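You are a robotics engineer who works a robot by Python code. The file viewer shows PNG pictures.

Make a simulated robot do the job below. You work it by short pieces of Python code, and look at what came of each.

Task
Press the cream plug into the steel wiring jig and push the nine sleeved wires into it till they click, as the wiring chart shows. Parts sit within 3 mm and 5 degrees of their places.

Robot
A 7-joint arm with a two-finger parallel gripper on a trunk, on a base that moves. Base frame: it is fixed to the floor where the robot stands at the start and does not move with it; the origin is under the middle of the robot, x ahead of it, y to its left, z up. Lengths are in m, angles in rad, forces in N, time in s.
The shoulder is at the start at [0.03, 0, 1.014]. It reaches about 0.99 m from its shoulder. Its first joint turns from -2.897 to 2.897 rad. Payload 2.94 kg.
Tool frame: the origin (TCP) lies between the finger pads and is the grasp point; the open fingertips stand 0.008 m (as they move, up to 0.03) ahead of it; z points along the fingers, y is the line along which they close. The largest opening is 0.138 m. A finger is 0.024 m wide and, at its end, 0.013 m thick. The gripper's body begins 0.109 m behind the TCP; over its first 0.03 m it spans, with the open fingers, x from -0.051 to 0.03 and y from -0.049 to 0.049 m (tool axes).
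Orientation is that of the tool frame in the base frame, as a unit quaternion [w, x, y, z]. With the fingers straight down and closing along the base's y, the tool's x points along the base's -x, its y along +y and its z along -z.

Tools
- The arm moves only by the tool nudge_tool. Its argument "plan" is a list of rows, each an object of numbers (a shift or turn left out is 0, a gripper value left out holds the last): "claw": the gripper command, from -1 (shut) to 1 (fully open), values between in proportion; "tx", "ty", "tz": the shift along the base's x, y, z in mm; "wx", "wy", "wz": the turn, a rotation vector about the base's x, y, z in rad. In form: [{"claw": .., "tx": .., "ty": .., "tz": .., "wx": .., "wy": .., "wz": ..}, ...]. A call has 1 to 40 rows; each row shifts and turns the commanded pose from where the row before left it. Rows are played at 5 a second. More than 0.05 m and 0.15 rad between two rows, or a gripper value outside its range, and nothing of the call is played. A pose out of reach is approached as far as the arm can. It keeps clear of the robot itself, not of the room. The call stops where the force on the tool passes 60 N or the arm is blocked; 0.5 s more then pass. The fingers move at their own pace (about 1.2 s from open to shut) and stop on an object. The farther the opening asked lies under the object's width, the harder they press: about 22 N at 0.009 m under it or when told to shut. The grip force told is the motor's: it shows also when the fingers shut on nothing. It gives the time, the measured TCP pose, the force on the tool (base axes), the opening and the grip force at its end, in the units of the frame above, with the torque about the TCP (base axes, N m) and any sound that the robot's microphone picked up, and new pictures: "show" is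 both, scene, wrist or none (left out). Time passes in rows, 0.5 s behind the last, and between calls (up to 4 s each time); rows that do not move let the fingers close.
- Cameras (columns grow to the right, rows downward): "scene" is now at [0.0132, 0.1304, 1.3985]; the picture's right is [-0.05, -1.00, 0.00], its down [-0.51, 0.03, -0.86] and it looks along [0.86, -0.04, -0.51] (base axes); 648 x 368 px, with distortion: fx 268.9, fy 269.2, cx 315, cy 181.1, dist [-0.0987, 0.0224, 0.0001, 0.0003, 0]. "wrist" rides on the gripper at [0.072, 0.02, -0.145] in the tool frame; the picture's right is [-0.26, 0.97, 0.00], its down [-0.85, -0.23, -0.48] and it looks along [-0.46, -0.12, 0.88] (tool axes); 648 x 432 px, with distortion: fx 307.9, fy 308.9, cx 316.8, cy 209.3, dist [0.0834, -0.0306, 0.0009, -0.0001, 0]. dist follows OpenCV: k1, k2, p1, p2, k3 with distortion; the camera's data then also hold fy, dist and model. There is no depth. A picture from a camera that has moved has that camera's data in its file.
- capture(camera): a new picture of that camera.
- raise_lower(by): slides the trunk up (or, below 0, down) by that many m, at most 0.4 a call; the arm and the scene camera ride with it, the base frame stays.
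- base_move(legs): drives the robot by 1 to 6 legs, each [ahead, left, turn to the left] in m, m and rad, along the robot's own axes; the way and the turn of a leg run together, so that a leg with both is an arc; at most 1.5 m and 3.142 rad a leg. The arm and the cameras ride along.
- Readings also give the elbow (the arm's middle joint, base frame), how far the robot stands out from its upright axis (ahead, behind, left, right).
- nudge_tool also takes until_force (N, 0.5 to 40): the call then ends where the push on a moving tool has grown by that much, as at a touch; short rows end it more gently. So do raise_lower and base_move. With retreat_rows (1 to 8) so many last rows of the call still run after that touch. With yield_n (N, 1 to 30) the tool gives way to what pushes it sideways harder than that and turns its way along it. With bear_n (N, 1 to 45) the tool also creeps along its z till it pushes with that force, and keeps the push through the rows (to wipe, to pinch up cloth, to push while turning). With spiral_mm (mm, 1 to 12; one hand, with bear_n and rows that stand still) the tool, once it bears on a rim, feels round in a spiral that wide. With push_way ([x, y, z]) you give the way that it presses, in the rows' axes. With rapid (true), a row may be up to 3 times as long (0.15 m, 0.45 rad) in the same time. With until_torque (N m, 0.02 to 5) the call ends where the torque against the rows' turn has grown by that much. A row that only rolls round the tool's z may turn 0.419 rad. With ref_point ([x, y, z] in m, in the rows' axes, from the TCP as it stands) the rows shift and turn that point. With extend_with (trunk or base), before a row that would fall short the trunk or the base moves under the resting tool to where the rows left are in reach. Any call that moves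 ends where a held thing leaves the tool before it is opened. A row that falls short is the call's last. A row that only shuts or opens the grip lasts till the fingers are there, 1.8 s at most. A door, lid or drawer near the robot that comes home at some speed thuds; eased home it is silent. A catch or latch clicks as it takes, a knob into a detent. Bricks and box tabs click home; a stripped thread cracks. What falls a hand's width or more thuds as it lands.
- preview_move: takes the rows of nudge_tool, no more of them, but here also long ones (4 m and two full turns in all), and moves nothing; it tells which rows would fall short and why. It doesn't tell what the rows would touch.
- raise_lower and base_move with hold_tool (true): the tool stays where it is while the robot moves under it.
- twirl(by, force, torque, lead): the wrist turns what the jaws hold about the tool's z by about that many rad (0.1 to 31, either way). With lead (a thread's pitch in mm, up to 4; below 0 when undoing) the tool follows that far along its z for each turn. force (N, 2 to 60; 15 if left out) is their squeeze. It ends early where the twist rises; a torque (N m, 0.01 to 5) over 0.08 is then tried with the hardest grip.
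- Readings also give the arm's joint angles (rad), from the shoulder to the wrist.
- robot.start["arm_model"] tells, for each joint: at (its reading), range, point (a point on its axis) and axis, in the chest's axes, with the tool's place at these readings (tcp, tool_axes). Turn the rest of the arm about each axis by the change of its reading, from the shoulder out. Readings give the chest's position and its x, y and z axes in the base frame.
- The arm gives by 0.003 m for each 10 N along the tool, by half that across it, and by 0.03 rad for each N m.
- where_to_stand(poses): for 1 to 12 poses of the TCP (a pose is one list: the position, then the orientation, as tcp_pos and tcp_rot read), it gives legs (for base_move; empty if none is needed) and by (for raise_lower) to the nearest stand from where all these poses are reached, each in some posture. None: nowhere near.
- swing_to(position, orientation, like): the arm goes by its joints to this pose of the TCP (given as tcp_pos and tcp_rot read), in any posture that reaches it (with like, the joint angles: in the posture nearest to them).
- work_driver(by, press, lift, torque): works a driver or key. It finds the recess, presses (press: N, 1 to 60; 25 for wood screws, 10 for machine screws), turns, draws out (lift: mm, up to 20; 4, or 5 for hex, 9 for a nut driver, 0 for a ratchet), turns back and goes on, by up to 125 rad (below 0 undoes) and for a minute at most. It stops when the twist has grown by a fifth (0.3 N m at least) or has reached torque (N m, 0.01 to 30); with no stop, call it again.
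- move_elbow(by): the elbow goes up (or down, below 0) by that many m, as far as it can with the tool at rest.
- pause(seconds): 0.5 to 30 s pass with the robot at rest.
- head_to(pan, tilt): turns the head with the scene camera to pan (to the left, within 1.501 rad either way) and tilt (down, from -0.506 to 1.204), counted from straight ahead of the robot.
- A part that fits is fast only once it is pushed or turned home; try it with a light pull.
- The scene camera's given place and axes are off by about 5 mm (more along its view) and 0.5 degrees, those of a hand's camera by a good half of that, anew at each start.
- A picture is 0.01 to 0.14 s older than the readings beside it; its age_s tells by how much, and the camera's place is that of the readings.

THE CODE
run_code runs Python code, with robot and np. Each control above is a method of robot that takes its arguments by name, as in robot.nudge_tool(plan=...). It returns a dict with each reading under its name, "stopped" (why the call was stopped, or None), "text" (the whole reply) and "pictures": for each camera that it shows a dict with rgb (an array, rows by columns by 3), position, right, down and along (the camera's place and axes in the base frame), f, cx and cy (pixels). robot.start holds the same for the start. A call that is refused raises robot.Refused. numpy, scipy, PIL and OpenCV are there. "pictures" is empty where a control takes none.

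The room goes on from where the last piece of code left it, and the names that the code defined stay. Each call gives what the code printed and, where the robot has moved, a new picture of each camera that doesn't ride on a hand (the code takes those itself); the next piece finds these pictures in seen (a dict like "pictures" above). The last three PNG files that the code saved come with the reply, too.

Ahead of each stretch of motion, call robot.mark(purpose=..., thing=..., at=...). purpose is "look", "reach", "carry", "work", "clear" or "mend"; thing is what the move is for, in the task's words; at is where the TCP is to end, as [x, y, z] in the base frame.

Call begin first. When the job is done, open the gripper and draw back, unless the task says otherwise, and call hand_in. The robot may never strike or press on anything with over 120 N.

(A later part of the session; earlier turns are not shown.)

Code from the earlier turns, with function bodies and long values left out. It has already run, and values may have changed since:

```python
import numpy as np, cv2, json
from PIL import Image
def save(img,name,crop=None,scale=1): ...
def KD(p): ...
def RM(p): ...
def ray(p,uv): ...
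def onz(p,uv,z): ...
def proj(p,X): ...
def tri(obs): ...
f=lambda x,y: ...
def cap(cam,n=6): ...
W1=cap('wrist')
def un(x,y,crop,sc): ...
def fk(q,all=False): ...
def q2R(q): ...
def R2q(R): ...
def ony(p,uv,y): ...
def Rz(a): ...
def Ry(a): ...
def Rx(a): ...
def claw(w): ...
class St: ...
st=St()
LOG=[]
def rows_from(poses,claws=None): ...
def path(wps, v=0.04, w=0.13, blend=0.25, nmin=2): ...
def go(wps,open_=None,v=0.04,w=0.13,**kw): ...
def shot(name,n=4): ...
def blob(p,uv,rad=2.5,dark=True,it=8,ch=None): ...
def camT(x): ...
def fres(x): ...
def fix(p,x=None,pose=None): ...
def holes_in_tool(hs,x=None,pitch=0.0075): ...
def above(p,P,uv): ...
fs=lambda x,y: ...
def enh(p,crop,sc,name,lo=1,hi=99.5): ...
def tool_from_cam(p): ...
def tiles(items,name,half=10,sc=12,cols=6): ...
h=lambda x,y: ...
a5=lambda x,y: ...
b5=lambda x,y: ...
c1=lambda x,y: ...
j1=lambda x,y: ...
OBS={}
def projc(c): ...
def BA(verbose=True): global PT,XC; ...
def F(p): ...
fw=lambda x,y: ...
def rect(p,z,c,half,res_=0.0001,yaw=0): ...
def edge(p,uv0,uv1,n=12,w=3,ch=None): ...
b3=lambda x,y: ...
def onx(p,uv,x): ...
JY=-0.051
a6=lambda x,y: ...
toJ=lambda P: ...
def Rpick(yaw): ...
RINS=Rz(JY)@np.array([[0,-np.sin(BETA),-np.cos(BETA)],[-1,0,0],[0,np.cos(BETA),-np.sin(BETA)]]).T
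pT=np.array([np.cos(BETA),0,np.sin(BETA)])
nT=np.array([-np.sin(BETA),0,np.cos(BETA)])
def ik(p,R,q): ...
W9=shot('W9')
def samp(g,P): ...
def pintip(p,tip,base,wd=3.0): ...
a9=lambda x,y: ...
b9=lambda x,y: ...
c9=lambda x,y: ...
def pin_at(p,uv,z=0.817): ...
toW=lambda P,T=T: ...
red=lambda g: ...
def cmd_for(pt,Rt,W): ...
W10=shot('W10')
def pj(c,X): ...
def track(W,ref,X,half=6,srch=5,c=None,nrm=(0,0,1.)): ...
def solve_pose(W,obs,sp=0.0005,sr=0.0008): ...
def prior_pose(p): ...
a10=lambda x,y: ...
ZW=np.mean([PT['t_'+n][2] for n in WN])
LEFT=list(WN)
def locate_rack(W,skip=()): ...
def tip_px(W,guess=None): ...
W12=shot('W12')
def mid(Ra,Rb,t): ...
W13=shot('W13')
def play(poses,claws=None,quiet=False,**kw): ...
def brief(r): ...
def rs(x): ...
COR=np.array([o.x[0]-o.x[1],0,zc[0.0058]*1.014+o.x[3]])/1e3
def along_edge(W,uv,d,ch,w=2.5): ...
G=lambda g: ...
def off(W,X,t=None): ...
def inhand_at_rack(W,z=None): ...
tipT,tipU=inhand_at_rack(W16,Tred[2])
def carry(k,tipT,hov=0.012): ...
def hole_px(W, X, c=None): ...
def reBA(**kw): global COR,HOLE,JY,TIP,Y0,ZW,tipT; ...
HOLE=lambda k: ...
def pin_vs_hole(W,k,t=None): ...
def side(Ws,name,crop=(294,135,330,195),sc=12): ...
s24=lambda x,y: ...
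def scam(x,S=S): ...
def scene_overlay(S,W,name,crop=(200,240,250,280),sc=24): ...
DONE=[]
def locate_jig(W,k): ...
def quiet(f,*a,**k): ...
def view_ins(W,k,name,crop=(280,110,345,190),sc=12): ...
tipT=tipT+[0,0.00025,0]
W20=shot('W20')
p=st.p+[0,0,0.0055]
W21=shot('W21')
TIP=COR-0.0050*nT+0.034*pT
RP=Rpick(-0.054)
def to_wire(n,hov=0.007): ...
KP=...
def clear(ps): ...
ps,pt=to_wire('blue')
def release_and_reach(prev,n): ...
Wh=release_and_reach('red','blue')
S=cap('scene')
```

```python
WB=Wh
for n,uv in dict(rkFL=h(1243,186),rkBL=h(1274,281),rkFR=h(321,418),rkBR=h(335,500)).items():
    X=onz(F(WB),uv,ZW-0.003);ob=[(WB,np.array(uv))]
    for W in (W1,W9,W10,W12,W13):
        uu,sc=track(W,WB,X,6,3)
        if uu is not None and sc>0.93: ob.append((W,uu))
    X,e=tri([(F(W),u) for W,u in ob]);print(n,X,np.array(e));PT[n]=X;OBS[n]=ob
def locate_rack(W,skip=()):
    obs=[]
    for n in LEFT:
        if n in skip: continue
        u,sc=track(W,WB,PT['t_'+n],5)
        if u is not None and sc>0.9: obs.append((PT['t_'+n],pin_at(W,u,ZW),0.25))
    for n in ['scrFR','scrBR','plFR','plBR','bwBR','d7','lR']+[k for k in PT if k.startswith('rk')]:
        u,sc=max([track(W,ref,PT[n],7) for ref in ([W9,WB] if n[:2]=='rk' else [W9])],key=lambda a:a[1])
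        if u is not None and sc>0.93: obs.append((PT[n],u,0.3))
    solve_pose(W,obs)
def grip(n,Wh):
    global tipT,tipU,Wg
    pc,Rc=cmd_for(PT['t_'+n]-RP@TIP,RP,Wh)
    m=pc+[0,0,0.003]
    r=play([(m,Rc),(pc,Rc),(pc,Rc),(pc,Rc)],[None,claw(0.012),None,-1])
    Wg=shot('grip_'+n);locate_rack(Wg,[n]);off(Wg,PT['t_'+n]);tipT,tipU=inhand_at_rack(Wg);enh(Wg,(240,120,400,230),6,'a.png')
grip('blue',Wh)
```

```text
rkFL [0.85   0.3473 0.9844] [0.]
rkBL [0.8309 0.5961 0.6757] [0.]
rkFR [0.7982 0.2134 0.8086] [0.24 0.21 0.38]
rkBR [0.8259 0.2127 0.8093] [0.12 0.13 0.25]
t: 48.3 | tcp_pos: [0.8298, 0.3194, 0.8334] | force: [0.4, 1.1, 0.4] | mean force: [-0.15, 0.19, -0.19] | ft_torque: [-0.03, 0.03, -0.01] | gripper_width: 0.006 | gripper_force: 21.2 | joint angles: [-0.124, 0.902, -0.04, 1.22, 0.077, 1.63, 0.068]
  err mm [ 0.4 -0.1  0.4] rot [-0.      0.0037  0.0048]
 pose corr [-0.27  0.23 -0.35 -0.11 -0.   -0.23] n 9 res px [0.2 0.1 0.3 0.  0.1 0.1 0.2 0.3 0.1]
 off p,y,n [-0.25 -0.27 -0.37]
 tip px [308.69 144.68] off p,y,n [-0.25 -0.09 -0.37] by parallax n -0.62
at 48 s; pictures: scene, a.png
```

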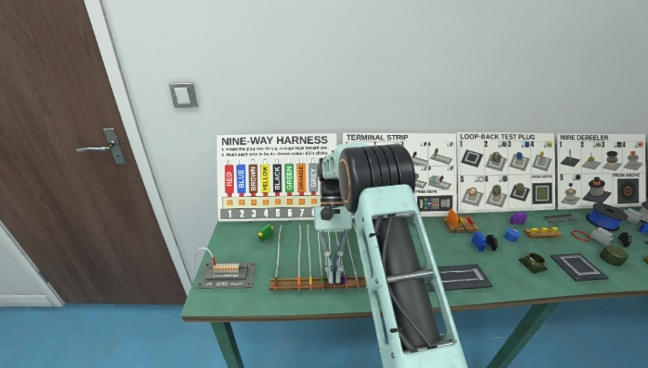

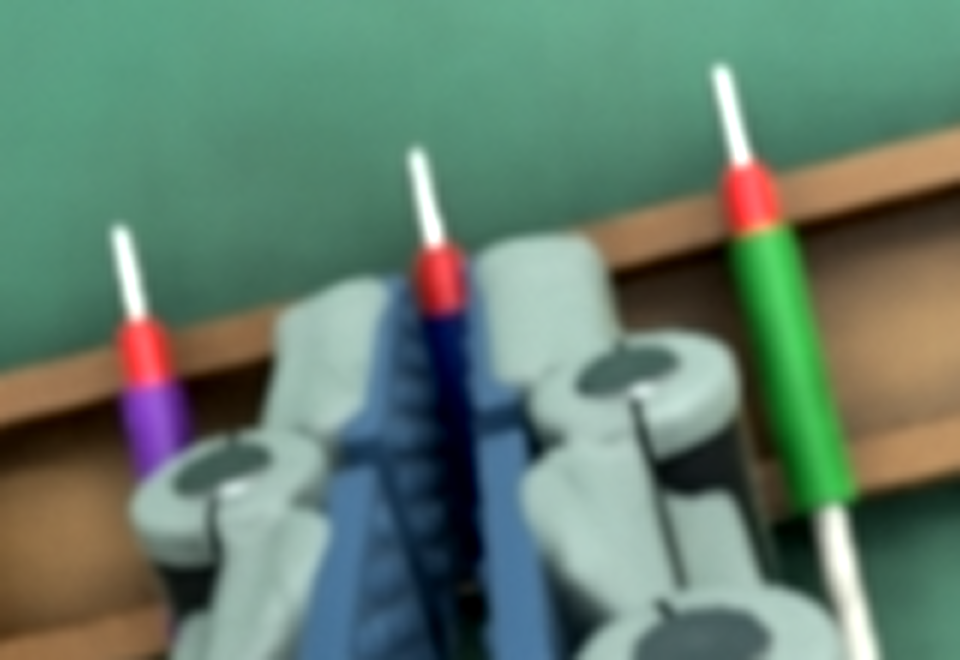

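```python
for n in ('rkFL','rkBL'): PT.pop(n);OBS.pop(n)
for n,uv in dict(rkFL=h(772,294),rkBL=h(795,381)).items(): PT[n]=onz(F(W10),uv,PT['rkFR'][2]+0.0004)
def carry(k,tipT,hov=0.008):
    ph=HOLE(k)+[0,0,hov]-RINS@tipT;y0=st.p[1]
    wps=[(st.p+[-0.003,0,0.06],st.R),([0.825,y0+0.06*(ph[1]-y0),1.025],mid(st.R,RINS,0.33)),([0.845,y0+0.75*(ph[1]-y0),1.0],mid(st.R,RINS,0.78)),(ph+[0,-0.008,0.035],RINS),(ph,RINS)]
    return path(wps,v=0.038)
def bring(n,k):
    LEFT.remove(n)
    robot.mark(purpose='carry',thing=n+' sleeved wire',at=(HOLE(k)-RINS@tipT).tolist())
    ps=carry(k,tipT);t=robot.preview_move(plan=rows_from(ps))['text'];print(len(ps),t)
    assert 'every row is in reach' in t
    r=play(ps);W=shot('ins_'+n);save(W,'a.png',None,2)
    if r['stopped'] is None: locate_jig(W,k);pin_vs_hole(W,k);view_ins(W,k,'c.png')
    S=cap('scene');save(S,'b.png',(160,190,380,300),6);return W
Wi=bring('blue',2)
```

```text
21 every row is in reach
t: 53.0 | tcp_pos: [0.8782, 0.612, 0.879] | force: [0.7, -0.1, 0.1] | ft_torque: [0.0, -0.01, 0.01] | gripper_width: 0.006 | gripper_force: 20.6 | joint angles: [0.155, 0.761, 0.569, 1.737, 0.932, 0.705, -2.072]
  err mm [-0.  -0.1  0.9] rot [0.0003 0.0008 0.0036]
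 pose corr [-0.47  0.31 -0.44  0.5   0.1  -1.38] n 14 res px [0.1 0.1 0.  0.1 0.1 0.  0.3 0.1 0.3 0.1 0.1 0.1 0.1 0.1]
 pin-hole (away,left,up) mm [-0.68 -0.44  8.63] axis [-0.002  0.    -1.   ]
at 54 s; pictures: scene, a.png, c.png, b.png
```

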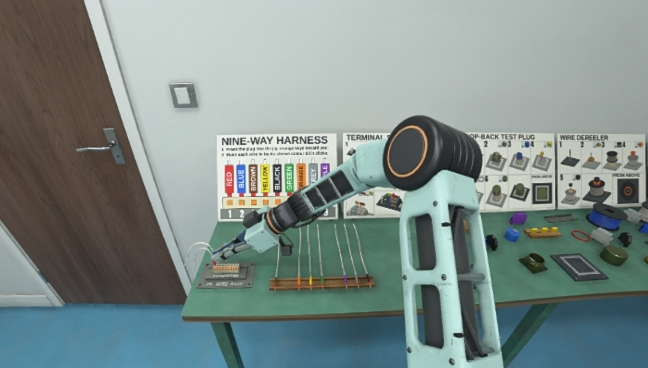

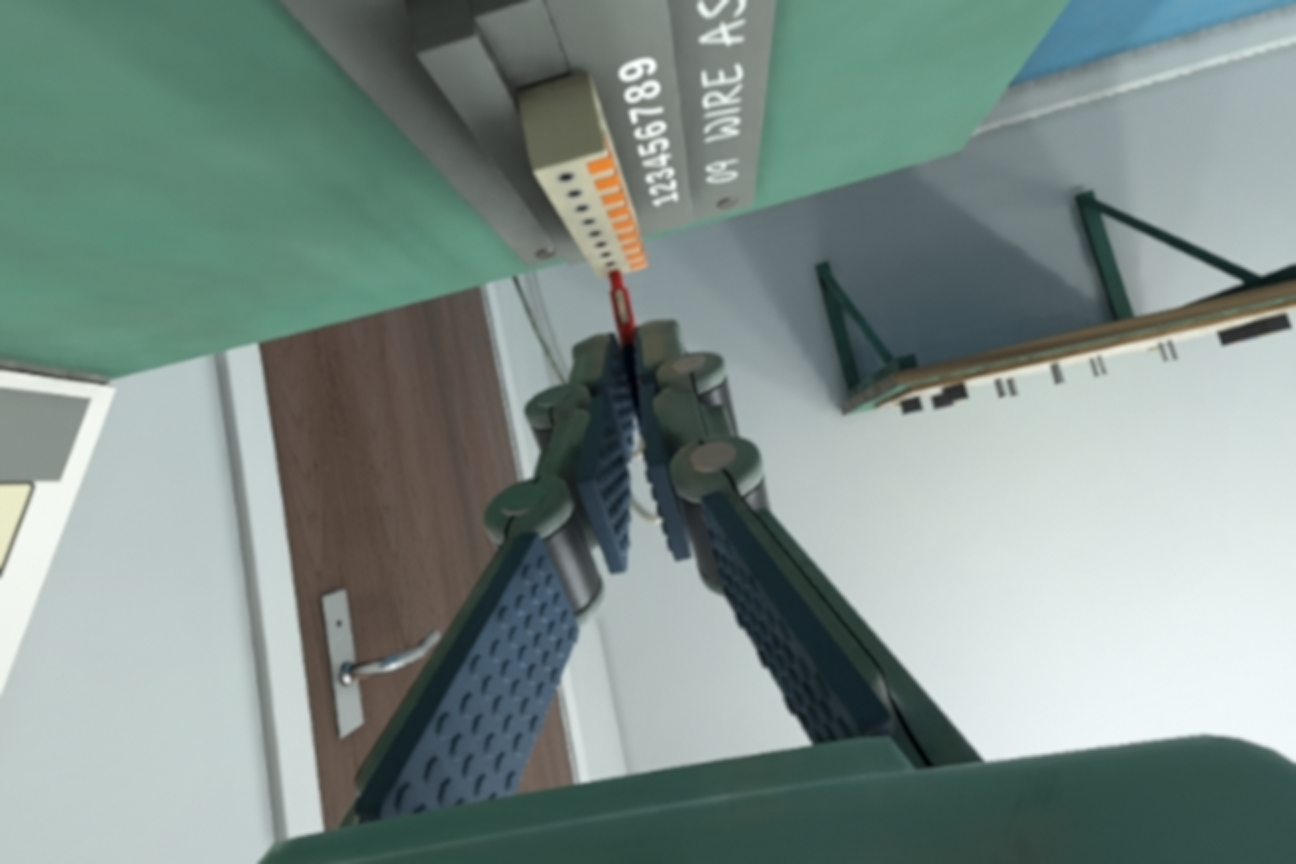

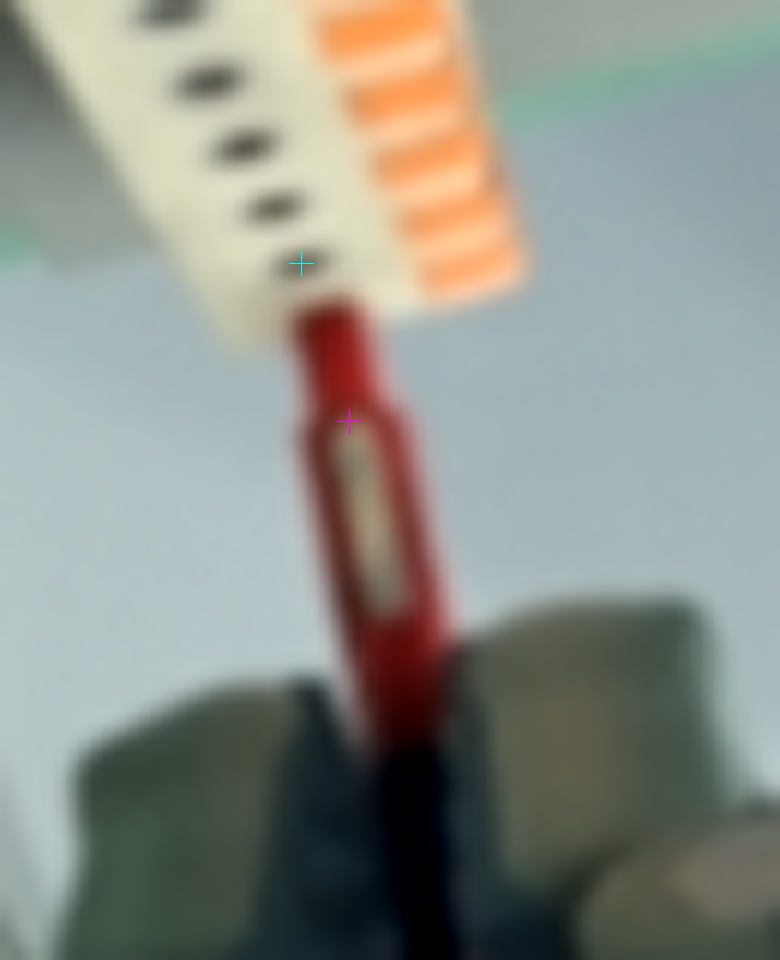

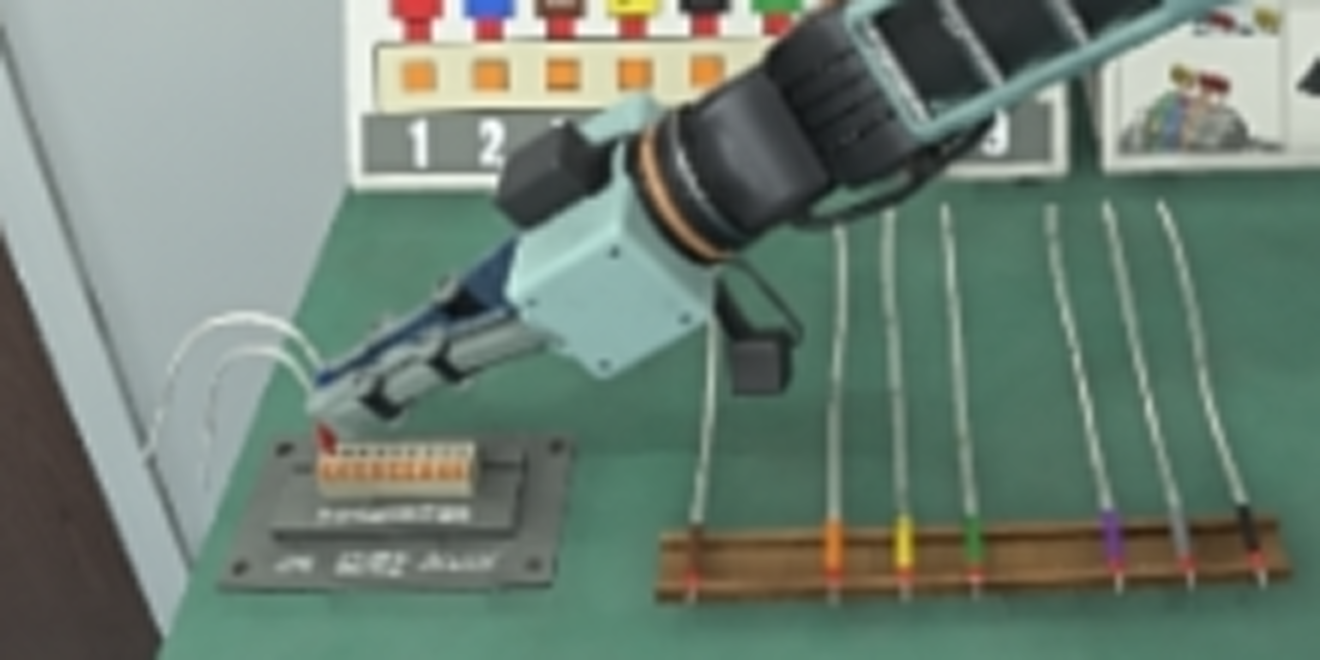

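```python
def start_in(n,k,Wi):
    d=quiet(pin_vs_hole,Wi,k)
    go([(st.p-d+[0,0,0.002],st.R)],v=0.006,quiet=True)
    W=shot('low_'+n);quiet(locate_jig,W,k);d=pin_vs_hole(W,k);im=[view_ins(W,k,None,sc=9)]
    assert np.linalg.norm(d[:2])<0.002
    p=st.p-d*[1,1,0]-[0,0,0.0003];dz=d[2]+0.0035
    ps=[(p-[0,0,dz*i/3],st.R) for i in range(4)]
    robot.mark(purpose='work',thing='%s sleeved wire into hole %d'%(n,k),at=(p-[0,0,d[2]+0.011]).tolist())
    r=play(ps,until_force=4)
    W=shot('in_'+n);quiet(locate_jig,W,k);d=pin_vs_hole(W,k);im.append(view_ins(W,k,None,sc=9));Image.fromarray(np.hstack(im)).save('a.png');return W,d
tipT=tipT+[0,0.00015,0]
Wn,d=start_in('blue',2,Wi)
```

```text
pin-hole (away,left,up) mm [ 0.19 -0.56  2.45] axis [-0.001  0.    -1.   ]
t: 56.3 | tcp_pos: [0.879, 0.6122, 0.8691] | force: [-0.2, -0.3, -0.4] | ft_torque: [-0.03, 0.03, 0.01] | gripper_width: 0.006 | gripper_force: 21.3 | joint angles: [0.152, 0.782, 0.569, 1.731, 0.93, 0.695, -2.084] | stopped in row 4: the force on the tool changed by as much as was asked; the commanded pose now lies on the row's line, as far along as the tool got
  err mm [ 0.1 -0.9  3.9] rot [-0.0029  0.0015  0.0023]
 pin-hole (away,left,up) mm [ 0.22  0.3  -0.34] axis [-0.002 -0.    -1.   ]
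at 57 s; pictures: scene, a.png
```

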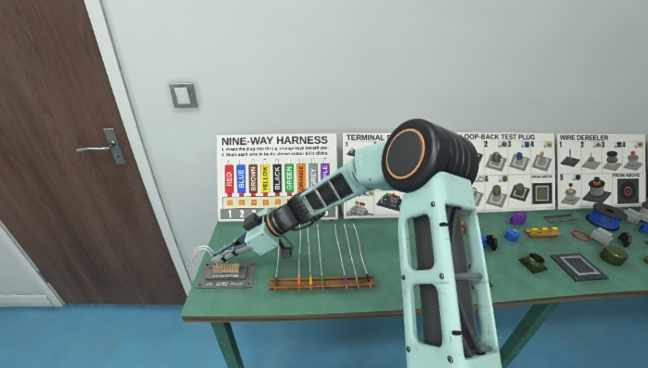

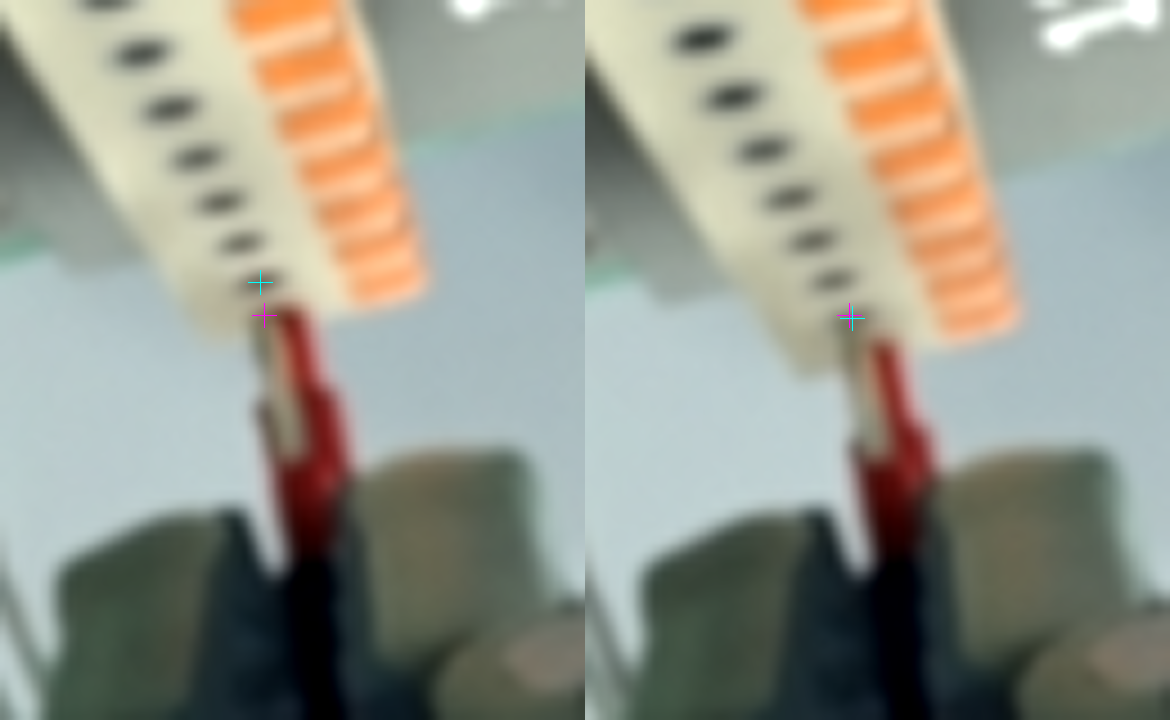

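```python
r=play([(st.p+Rz(JY)@[-0.00025,-0.0003,0.0012],st.R)])
W=shot('x');quiet(locate_jig,W,2);d=pin_vs_hole(W,2)
```

```text
t: 57.2 | tcp_pos: [0.8795, 0.6129, 0.8696] | force: [-0.4, 0.2, 0.7] | ft_torque: [0.0, -0.03, -0.01] | gripper_width: 0.006 | gripper_force: 21.5 | joint angles: [0.154, 0.78, 0.569, 1.731, 0.932, 0.695, -2.082]
  err mm [ 0.8  1.  -0.7] rot [ 0.0032  0.0006 -0.0013]
 pin-hole (away,left,up) mm [0.31 0.52 0.66] axis [-0.002  0.    -1.   ]
at 57 s; pictures: scene
```

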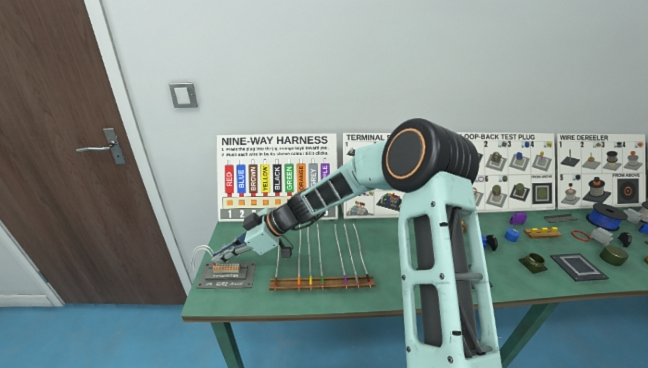

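```python
p=st.p+Rz(JY)@[-0.00035,-0.0007,0]
r=play([(p,st.R)]);W=shot('x');quiet(locate_jig,W,2);d=pin_vs_hole(W,2)
if np.linalg.norm(d[:2])<0.0003:
    r=play([(p-[0,0,0.0014*i],st.R) for i in range(1,4)],until_force=5)
    W=shot('x');quiet(locate_jig,W,2);d=pin_vs_hole(W,2)
view_ins(W,2,'a.png')
```

```text
t: 57.8 | tcp_pos: [0.8777, 0.6116, 0.87] | force: [0.9, 0.8, 0.2] | ft_torque: [0.02, 0.0, -0.01] | gripper_width: 0.006 | gripper_force: 20.9 | joint angles: [0.155, 0.778, 0.569, 1.733, 0.932, 0.696, -2.084]
  err mm [-0.6  0.4 -0.3] rot [ 0.0044 -0.0007 -0.0019]
 pin-hole (away,left,up) mm [ 0.35 -0.71  0.78] axis [-0.001  0.001 -1.   ]
at 58 s; pictures: scene, a.png
```

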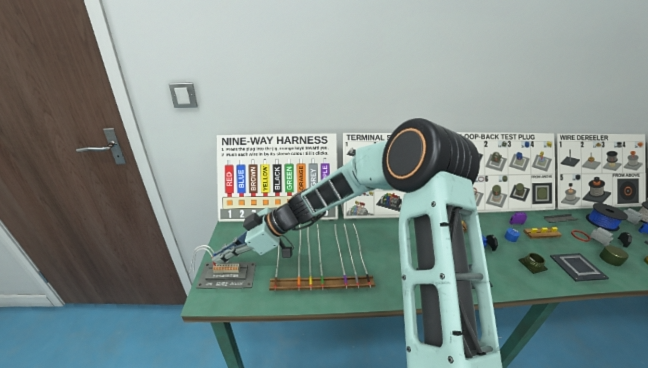

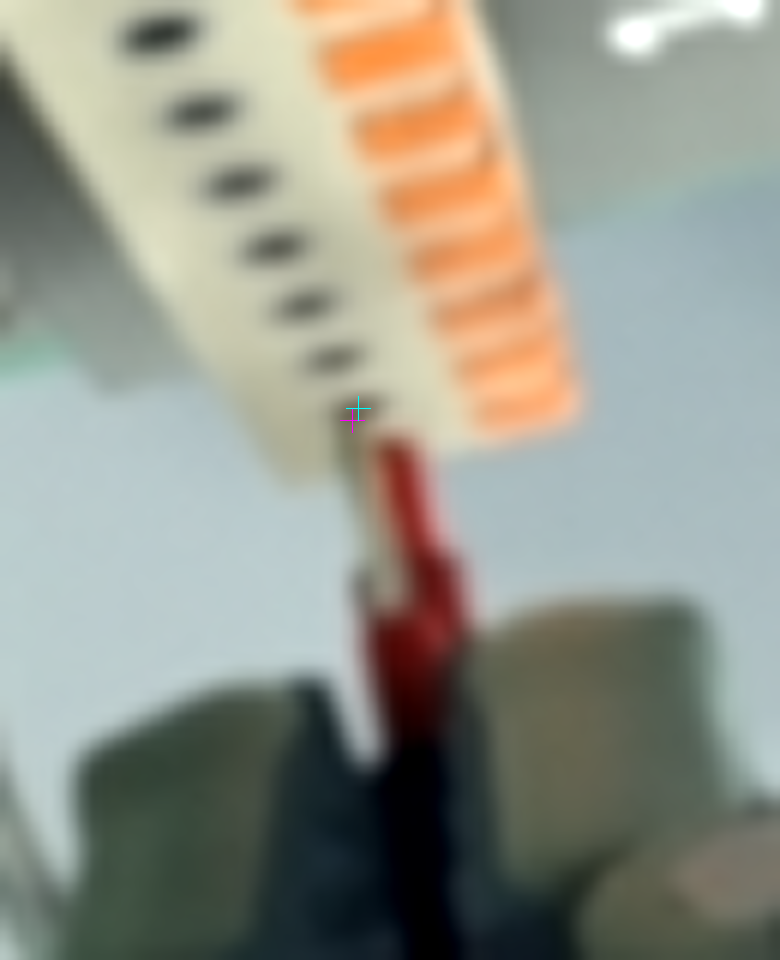

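```python
p=st.p+Rz(JY)@[-0.0005,0.0003,0]
r=play([(p-[0,0,0.0002+0.0014*i],st.R) for i in range(0,4)],until_force=6)
W=shot('x');quiet(locate_jig,W,2);d=pin_vs_hole(W,2);view_ins(W,2,'a.png')
```

```text
t: 58.9 | tcp_pos: [0.8786, 0.6133, 0.8674] | force: [0.4, 0.5, 2.3] | ft_torque: [0.06, -0.04, -0.02] | gripper_width: 0.006 | gripper_force: 20.9 | joint angles: [0.157, 0.789, 0.574, 1.735, 0.935, 0.688, -2.094]
  err mm [0.7 1.7 1.5] rot [ 0.0032  0.0006 -0.0013]
 pin-hole (away,left,up) mm [-0.11  0.11 -2.8 ] axis [-0.002  0.003 -1.   ]
at 59 s; pictures: scene, a.png
```

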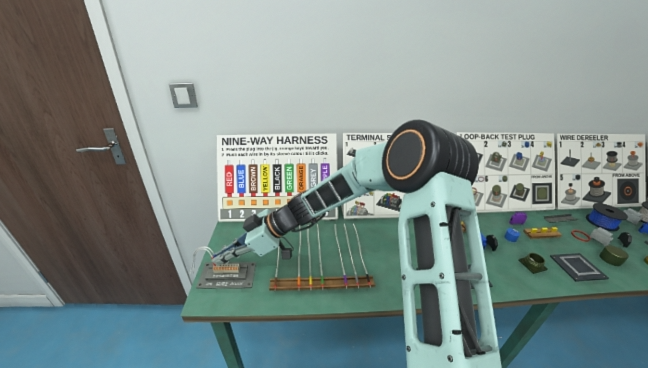

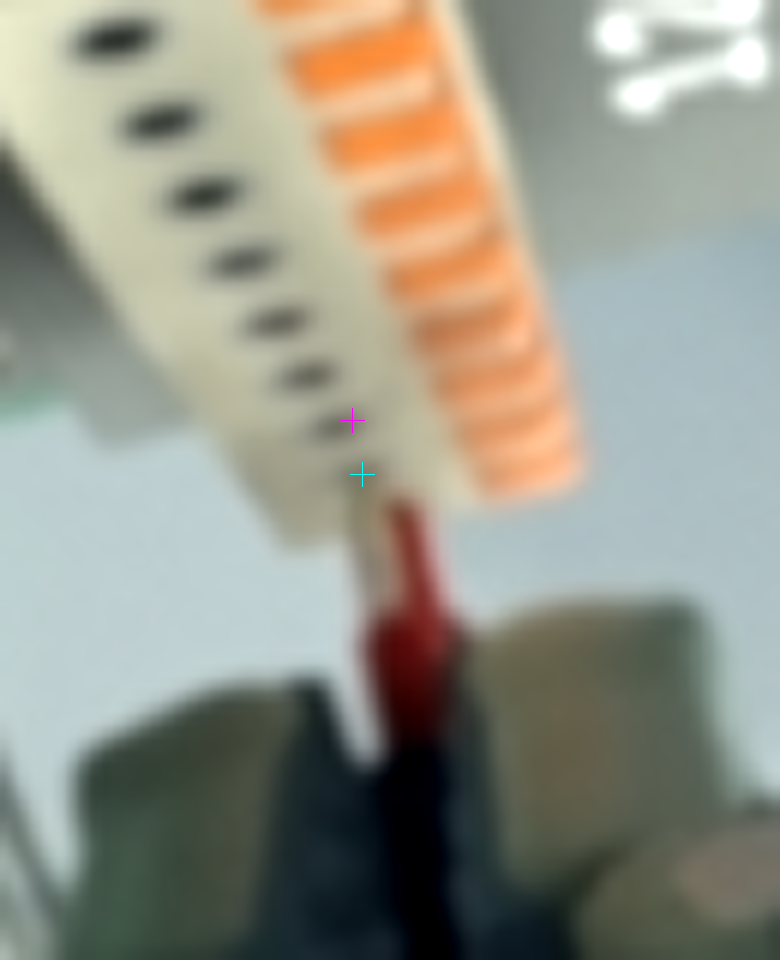

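```python
def push_home(n,k,d):
    fz=max(0,st.r['force'][2]) if st.r['stopped'] is None and st.r['force'][2]>1.3 else 0
    dz=0.0112+d[2]+0.003-fz*0.0005;m=int(np.ceil(dz/0.002))
    r=play([(st.p-[0,0,dz*i/m],st.R) for i in range(1,m+1)],until_force=13)
    W=shot('home_'+n);quiet(locate_jig,W,k);d=pin_vs_hole(W,k);im=[view_ins(W,k,None,sc=9)]
    ok=False
    if 'snap' in r['text'] or 'click' in r['text']:
        up=0.0022+max(0,r['force'][2])*0.00047;p=st.p+[0,0,up]
        r=play([(st.p+[0,0,up*0.55],st.R),(p,st.R),(p,st.R),(p,st.R)])
        W=shot('pull_'+n);quiet(locate_jig,W,k);d2=pin_vs_hole(W,k);im.append(view_ins(W,k,None,sc=9))
        ok=r['mean force'][2]<-2 and d2[2]-d[2]<0.0008
    Image.fromarray(np.hstack(im)).save('b.png');print('HOLDS' if ok else 'NOT CONFIRMED')
    if ok: DONE.append(n)
    return ok
push_home('blue',2,d)
```

```text
t: 60.4 | tcp_pos: [0.8787, 0.6127, 0.8597] | force: [0.2, -0.4, 5.9] | ft_torque: [0.12, -0.04, 0.02] | gripper_width: 0.006 | gripper_force: 21.2 | joint angles: [0.162, 0.81, 0.579, 1.735, 0.941, 0.677, -2.117] | heard: snap
  err mm [0.8 1.1 4.1] rot [ 0.0082 -0.0021  0.0006]
 pin-hole (away,left,up) mm [ -0.18   0.17 -11.04] axis [-0.001  0.007 -1.   ]
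t: 61.9 | tcp_pos: [0.8788, 0.613, 0.8599] | force: [-0.1, 0.2, -2.1] | mean force: [1.34, 1.07, -1.61] | ft_torque: [0.0, -0.03, -0.04] | gripper_width: 0.006 | gripper_force: 21.3 | joint angles: [0.157, 0.803, 0.574, 1.735, 0.935, 0.677, -2.105]
  err mm [ 0.9  1.4 -0.7] rot [ 0.0007  0.0006 -0.0013]
 pin-hole (away,left,up) mm [ -0.26   0.01 -10.94] axis [-0.002 -0.001 -1.   ]
NOT CONFIRMED
at 62 s; pictures: scene, b.png
```

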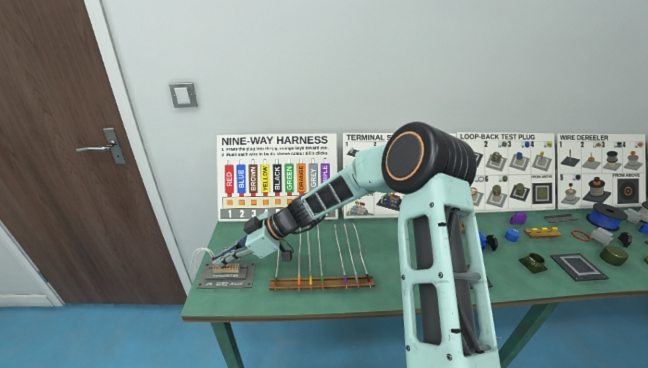

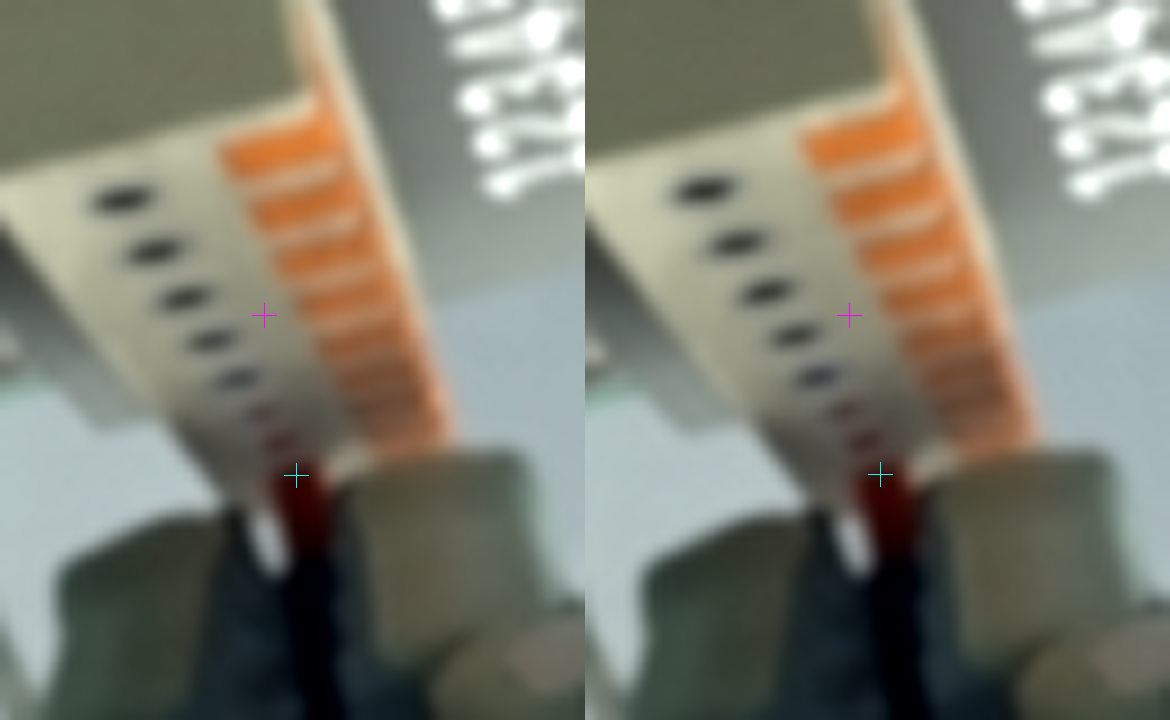

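```python
p=st.p+[0,0,0.002]
r=play([(p,st.R)]*3);W=shot('x');quiet(locate_jig,W,2);d=pin_vs_hole(W,2)
assert d[2]<-0.0104 and r['mean force'][2]<-2.5
DONE.append('blue')
Wh=release_and_reach('blue','brown');save(Wh,'a.png',None,2)
S=cap('scene');save(S,'b.png',(160,190,380,300),6)
```

```text
t: 62.6 | tcp_pos: [0.8779, 0.613, 0.8585] | force: [-0.9, 0.1, -6.7] | mean force: [0.07, -0.29, -7.08] | ft_torque: [-0.18, 0.04, 0.01] | gripper_width: 0.006 | gripper_force: 20.5 | joint angles: [0.154, 0.798, 0.571, 1.735, 0.929, 0.679, -2.094]
  err mm [ 0.   1.4 -4.1] rot [-0.005   0.0027 -0.0018]
 pin-hole (away,left,up) mm [-0.26 -0.2  -9.81] axis [-0.004 -0.007 -1.   ]
Traceback (most recent call last):
  File "code61", line 4, in <module>
    assert d[2]<-0.0104 and r['mean force'][2]<-2.5
           ^^^^^^^^^^^^^^^^^^^^^^^^^^^^^^^^^^^^^^^^
AssertionError
at 63 s; pictures: scene
```

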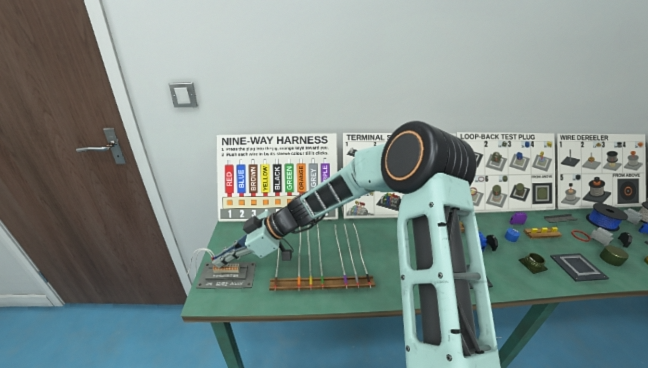

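```python
Wp=[p for p in LOG if p['name']=='pull_blue'][0]
for X in (Wp,W): locate_jig(X,2);pin_vs_hole(X,2);print(prior_pose(X)[0],X['pose'][0])
Image.fromarray(np.hstack([view_ins(X,2,None,crop=(275,95,345,200),sc=9) for X in (Wp,W)])).save('a.png')
```

```text
pose corr [-0.29 -0.27 -0.86  0.41  1.   -0.4 ] n 13 res px [0.2 0.2 0.2 0.4 0.1 0.1 0.5 1.  0.3 0.1 0.1 0.1 0.1]
 pin-hole (away,left,up) mm [ -0.26   0.01 -10.94] axis [-0.002 -0.001 -1.   ]
[0.8785 0.6124 0.8601] [0.8782 0.6122 0.8592]
 pose corr [ 0.29 -0.16  1.05  0.16  0.96 -0.75] n 13 res px [0.1 0.1 0.1 0.3 0.2 0.1 0.3 1.2 0.3 0.1 0.  0.1 0. ]
 pin-hole (away,left,up) mm [-0.26 -0.2  -9.81] axis [-0.004 -0.007 -1.   ]
[0.878  0.6123 0.8594] [0.8783 0.6122 0.8604]
at 63 s; pictures: a.png
```

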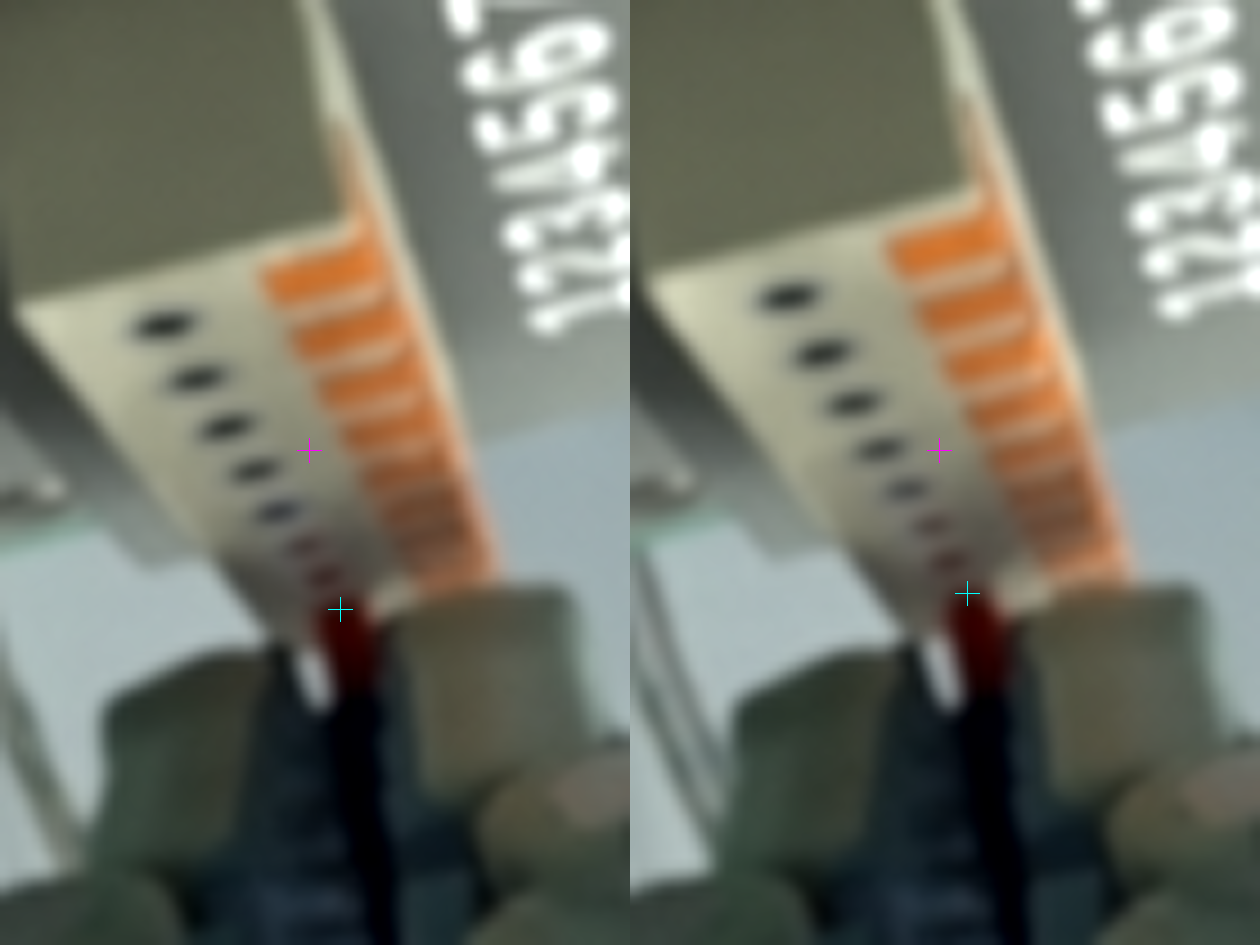

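```python
r=play([(st.p-[0,0,0.002*i],st.R) for i in range(1,5)],until_force=20)
W=shot('x');quiet(locate_jig,W,2);d=pin_vs_hole(W,2)
```

```text
t: 64.1 | tcp_pos: [0.879, 0.6113, 0.8587] | force: [-0.9, -1.2, 7.3] | ft_torque: [0.1, 0.03, 0.01] | gripper_width: 0.006 | gripper_force: 21.1 | joint angles: [0.164, 0.812, 0.579, 1.733, 0.937, 0.679, -2.115]
  err mm [ 1.1 -0.3  4.1] rot [ 0.0107 -0.001   0.0044]
 pin-hole (away,left,up) mm [ -0.18   0.22 -11.08] axis [-0.002  0.008 -1.   ]
at 65 s; pictures: scene
```

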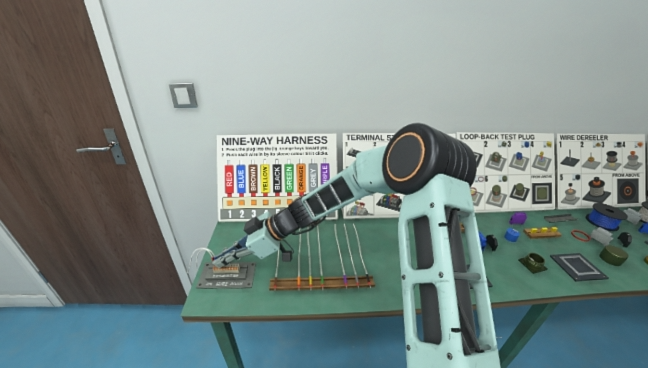

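```python
p=st.p+[0,0,0.006]
r=play([(st.p+[0,0,0.0035],st.R)]+[(p,st.R)]*3);W=shot('x');quiet(locate_jig,W,2);d=pin_vs_hole(W,2)
assert d[2]<-0.0107 and r['mean force'][2]<-1
DONE.append('blue')
Wh=release_and_reach('blue','brown');save(Wh,'a.png',None,2)
S=cap('scene');save(S,'b.png',(160,190,380,300),6)
```

```text
t: 65.4 | tcp_pos: [0.879, 0.6117, 0.8591] | force: [0.1, -1.0, -5.0] | mean force: [-0.28, -0.03, -5.05] | ft_torque: [-0.12, -0.05, -0.02] | gripper_width: 0.006 | gripper_force: 21.3 | joint angles: [0.157, 0.801, 0.574, 1.735, 0.93, 0.677, -2.098]
  err mm [ 1.1  0.1 -1.5] rot [-0.0019  0.002  -0.0006]
 pin-hole (away,left,up) mm [ -0.26  -0.02 -10.92] axis [-0.004 -0.005 -1.   ]
t: 71.3 | tcp_pos: [0.8377, 0.4749, 0.8411] | force: [-0.2, 0.9, 0.1] | ft_torque: [-0.01, -0.01, -0.02] | gripper_width: 0.016 | gripper_force: 0.1 | joint angles: [-0.414, 0.998, -0.152, 1.016, 0.293, 1.728, 0.246]
  err mm [ 0.6  1.  -0.3] rot [ 0.0001 -0.0034  0.0015]
 pose corr [-0.85 -0.13  0.28 -0.04  0.08  0.01] n 12 res px [0.1 0.  0.  0.1 0.1 0.1 0.1 0.2 0.2 0.1 0.1 0.1]
 off p,y,n [-0.54 -0.8   7.35]
at 71 s; pictures: scene, a.png, b.png
```

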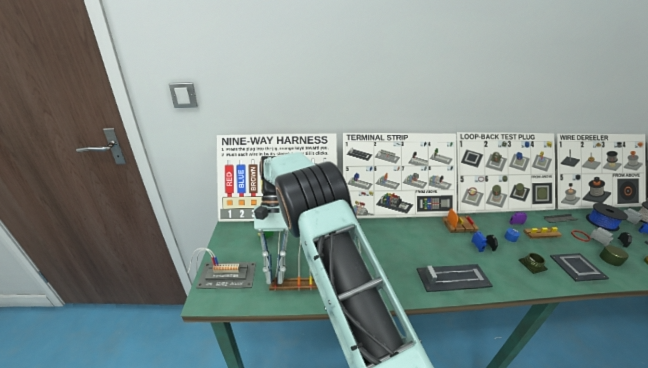

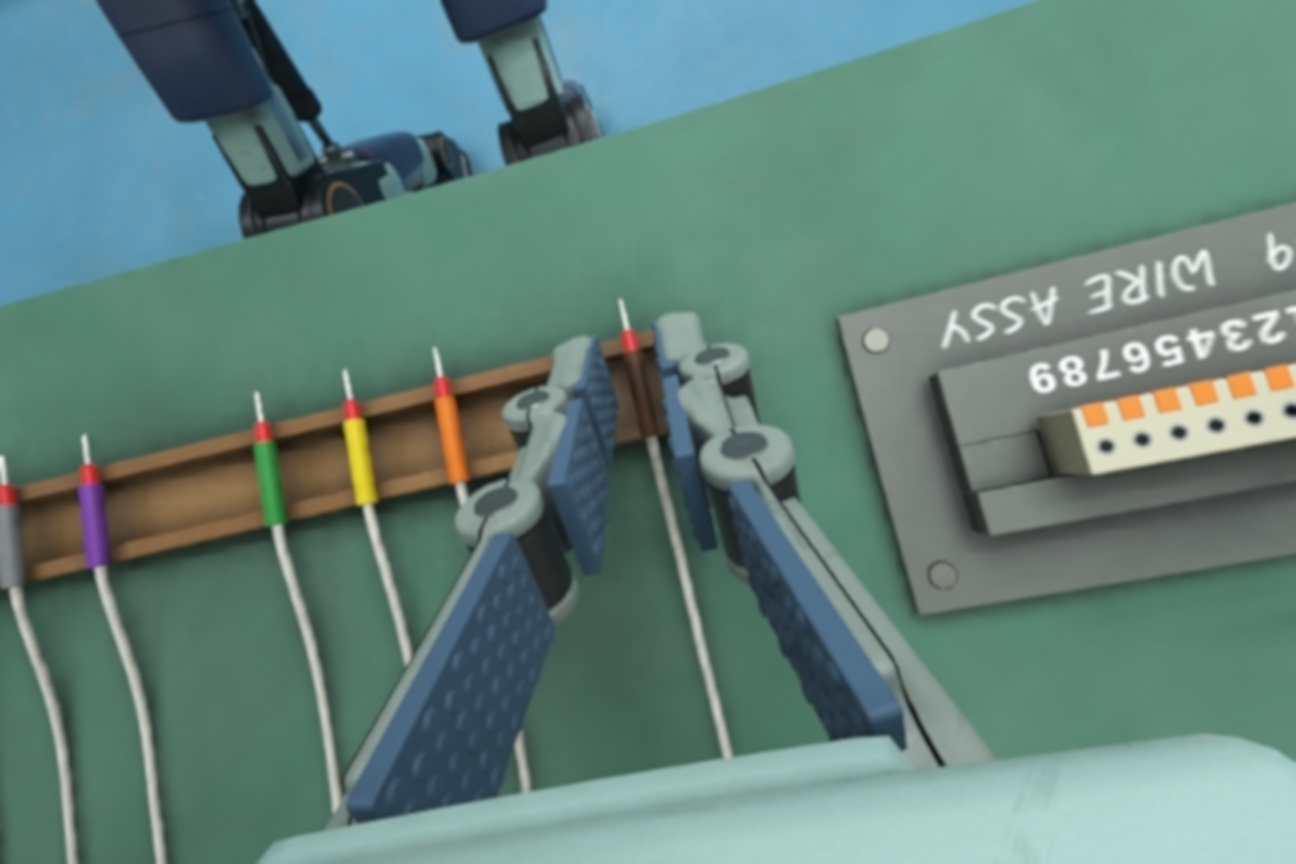

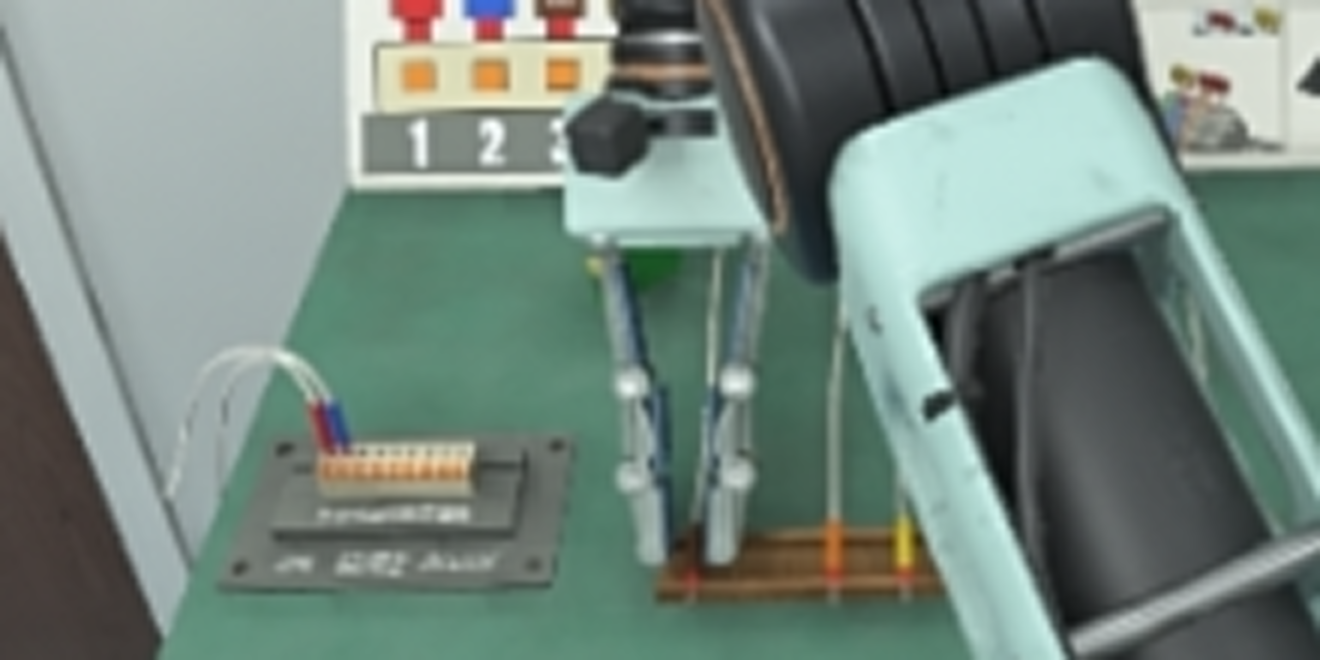

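```python
TIP=COR-0.0047*nT+0.034*pT
RINS=Rz(-0.006)@RINS
def grip_ok():
    d=tipT-TIP;return 0.0052<st.r['gripper_width']<0.0066 and abs(d@nT)<0.0012 and abs(d@pT)<0.0015 and abs(d[1])<0.0006
grip('brown',Wh)
assert grip_ok()
Wi=bring('brown',3)
```

```text
t: 72.4 | tcp_pos: [0.838, 0.4744, 0.8351] | force: [0.1, -0.2, -0.4] | mean force: [0.26, 0.01, -0.15] | ft_torque: [0.0, -0.03, 0.01] | gripper_width: 0.006 | gripper_force: 21.3 | joint angles: [-0.41, 1.007, -0.15, 1.019, 0.291, 1.716, 0.241]
  err mm [0.4 1.4 0.8] rot [-0.0005 -0.005   0.0038]
 pose corr [-0.07 -0.4  -0.74  0.05 -0.04  0.41] n 11 res px [0.1 0.2 0.2 0.1 0.1 0.2 0.2 0.2 0.1 0.1 0.1]
 off p,y,n [-0.56  0.29 -0.36]
 tip px [308.72 145.46] off p,y,n [-0.6  -0.21 -0.36] by parallax n -1.74
21 every row is in reach
t: 77.1 | tcp_pos: [0.8788, 0.6046, 0.8783] | force: [-1.2, 0.0, 0.0] | ft_torque: [-0.01, 0.0, 0.0] | gripper_width: 0.006 | gripper_force: 20.9 | joint angles: [0.003, 0.7, 0.333, 1.752, 1.124, 0.815, -2.19]
  err mm [1.3 0.4 0.6] rot [ 0.0065 -0.0042 -0.0057]
 pose corr [-0.29 -0.4  -0.15  0.26  0.36  0.02] n 13 res px [0.1 0.1 0.  0.  0.1 0.1 0.2 0.1 0.1 0.  0.1 0.  0.1]
 pin-hole (away,left,up) mm [0.6  0.25 8.97] axis [ 0.002  0.005 -1.   ]
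at 78 s; pictures: scene, a.png, c.png, b.png
```

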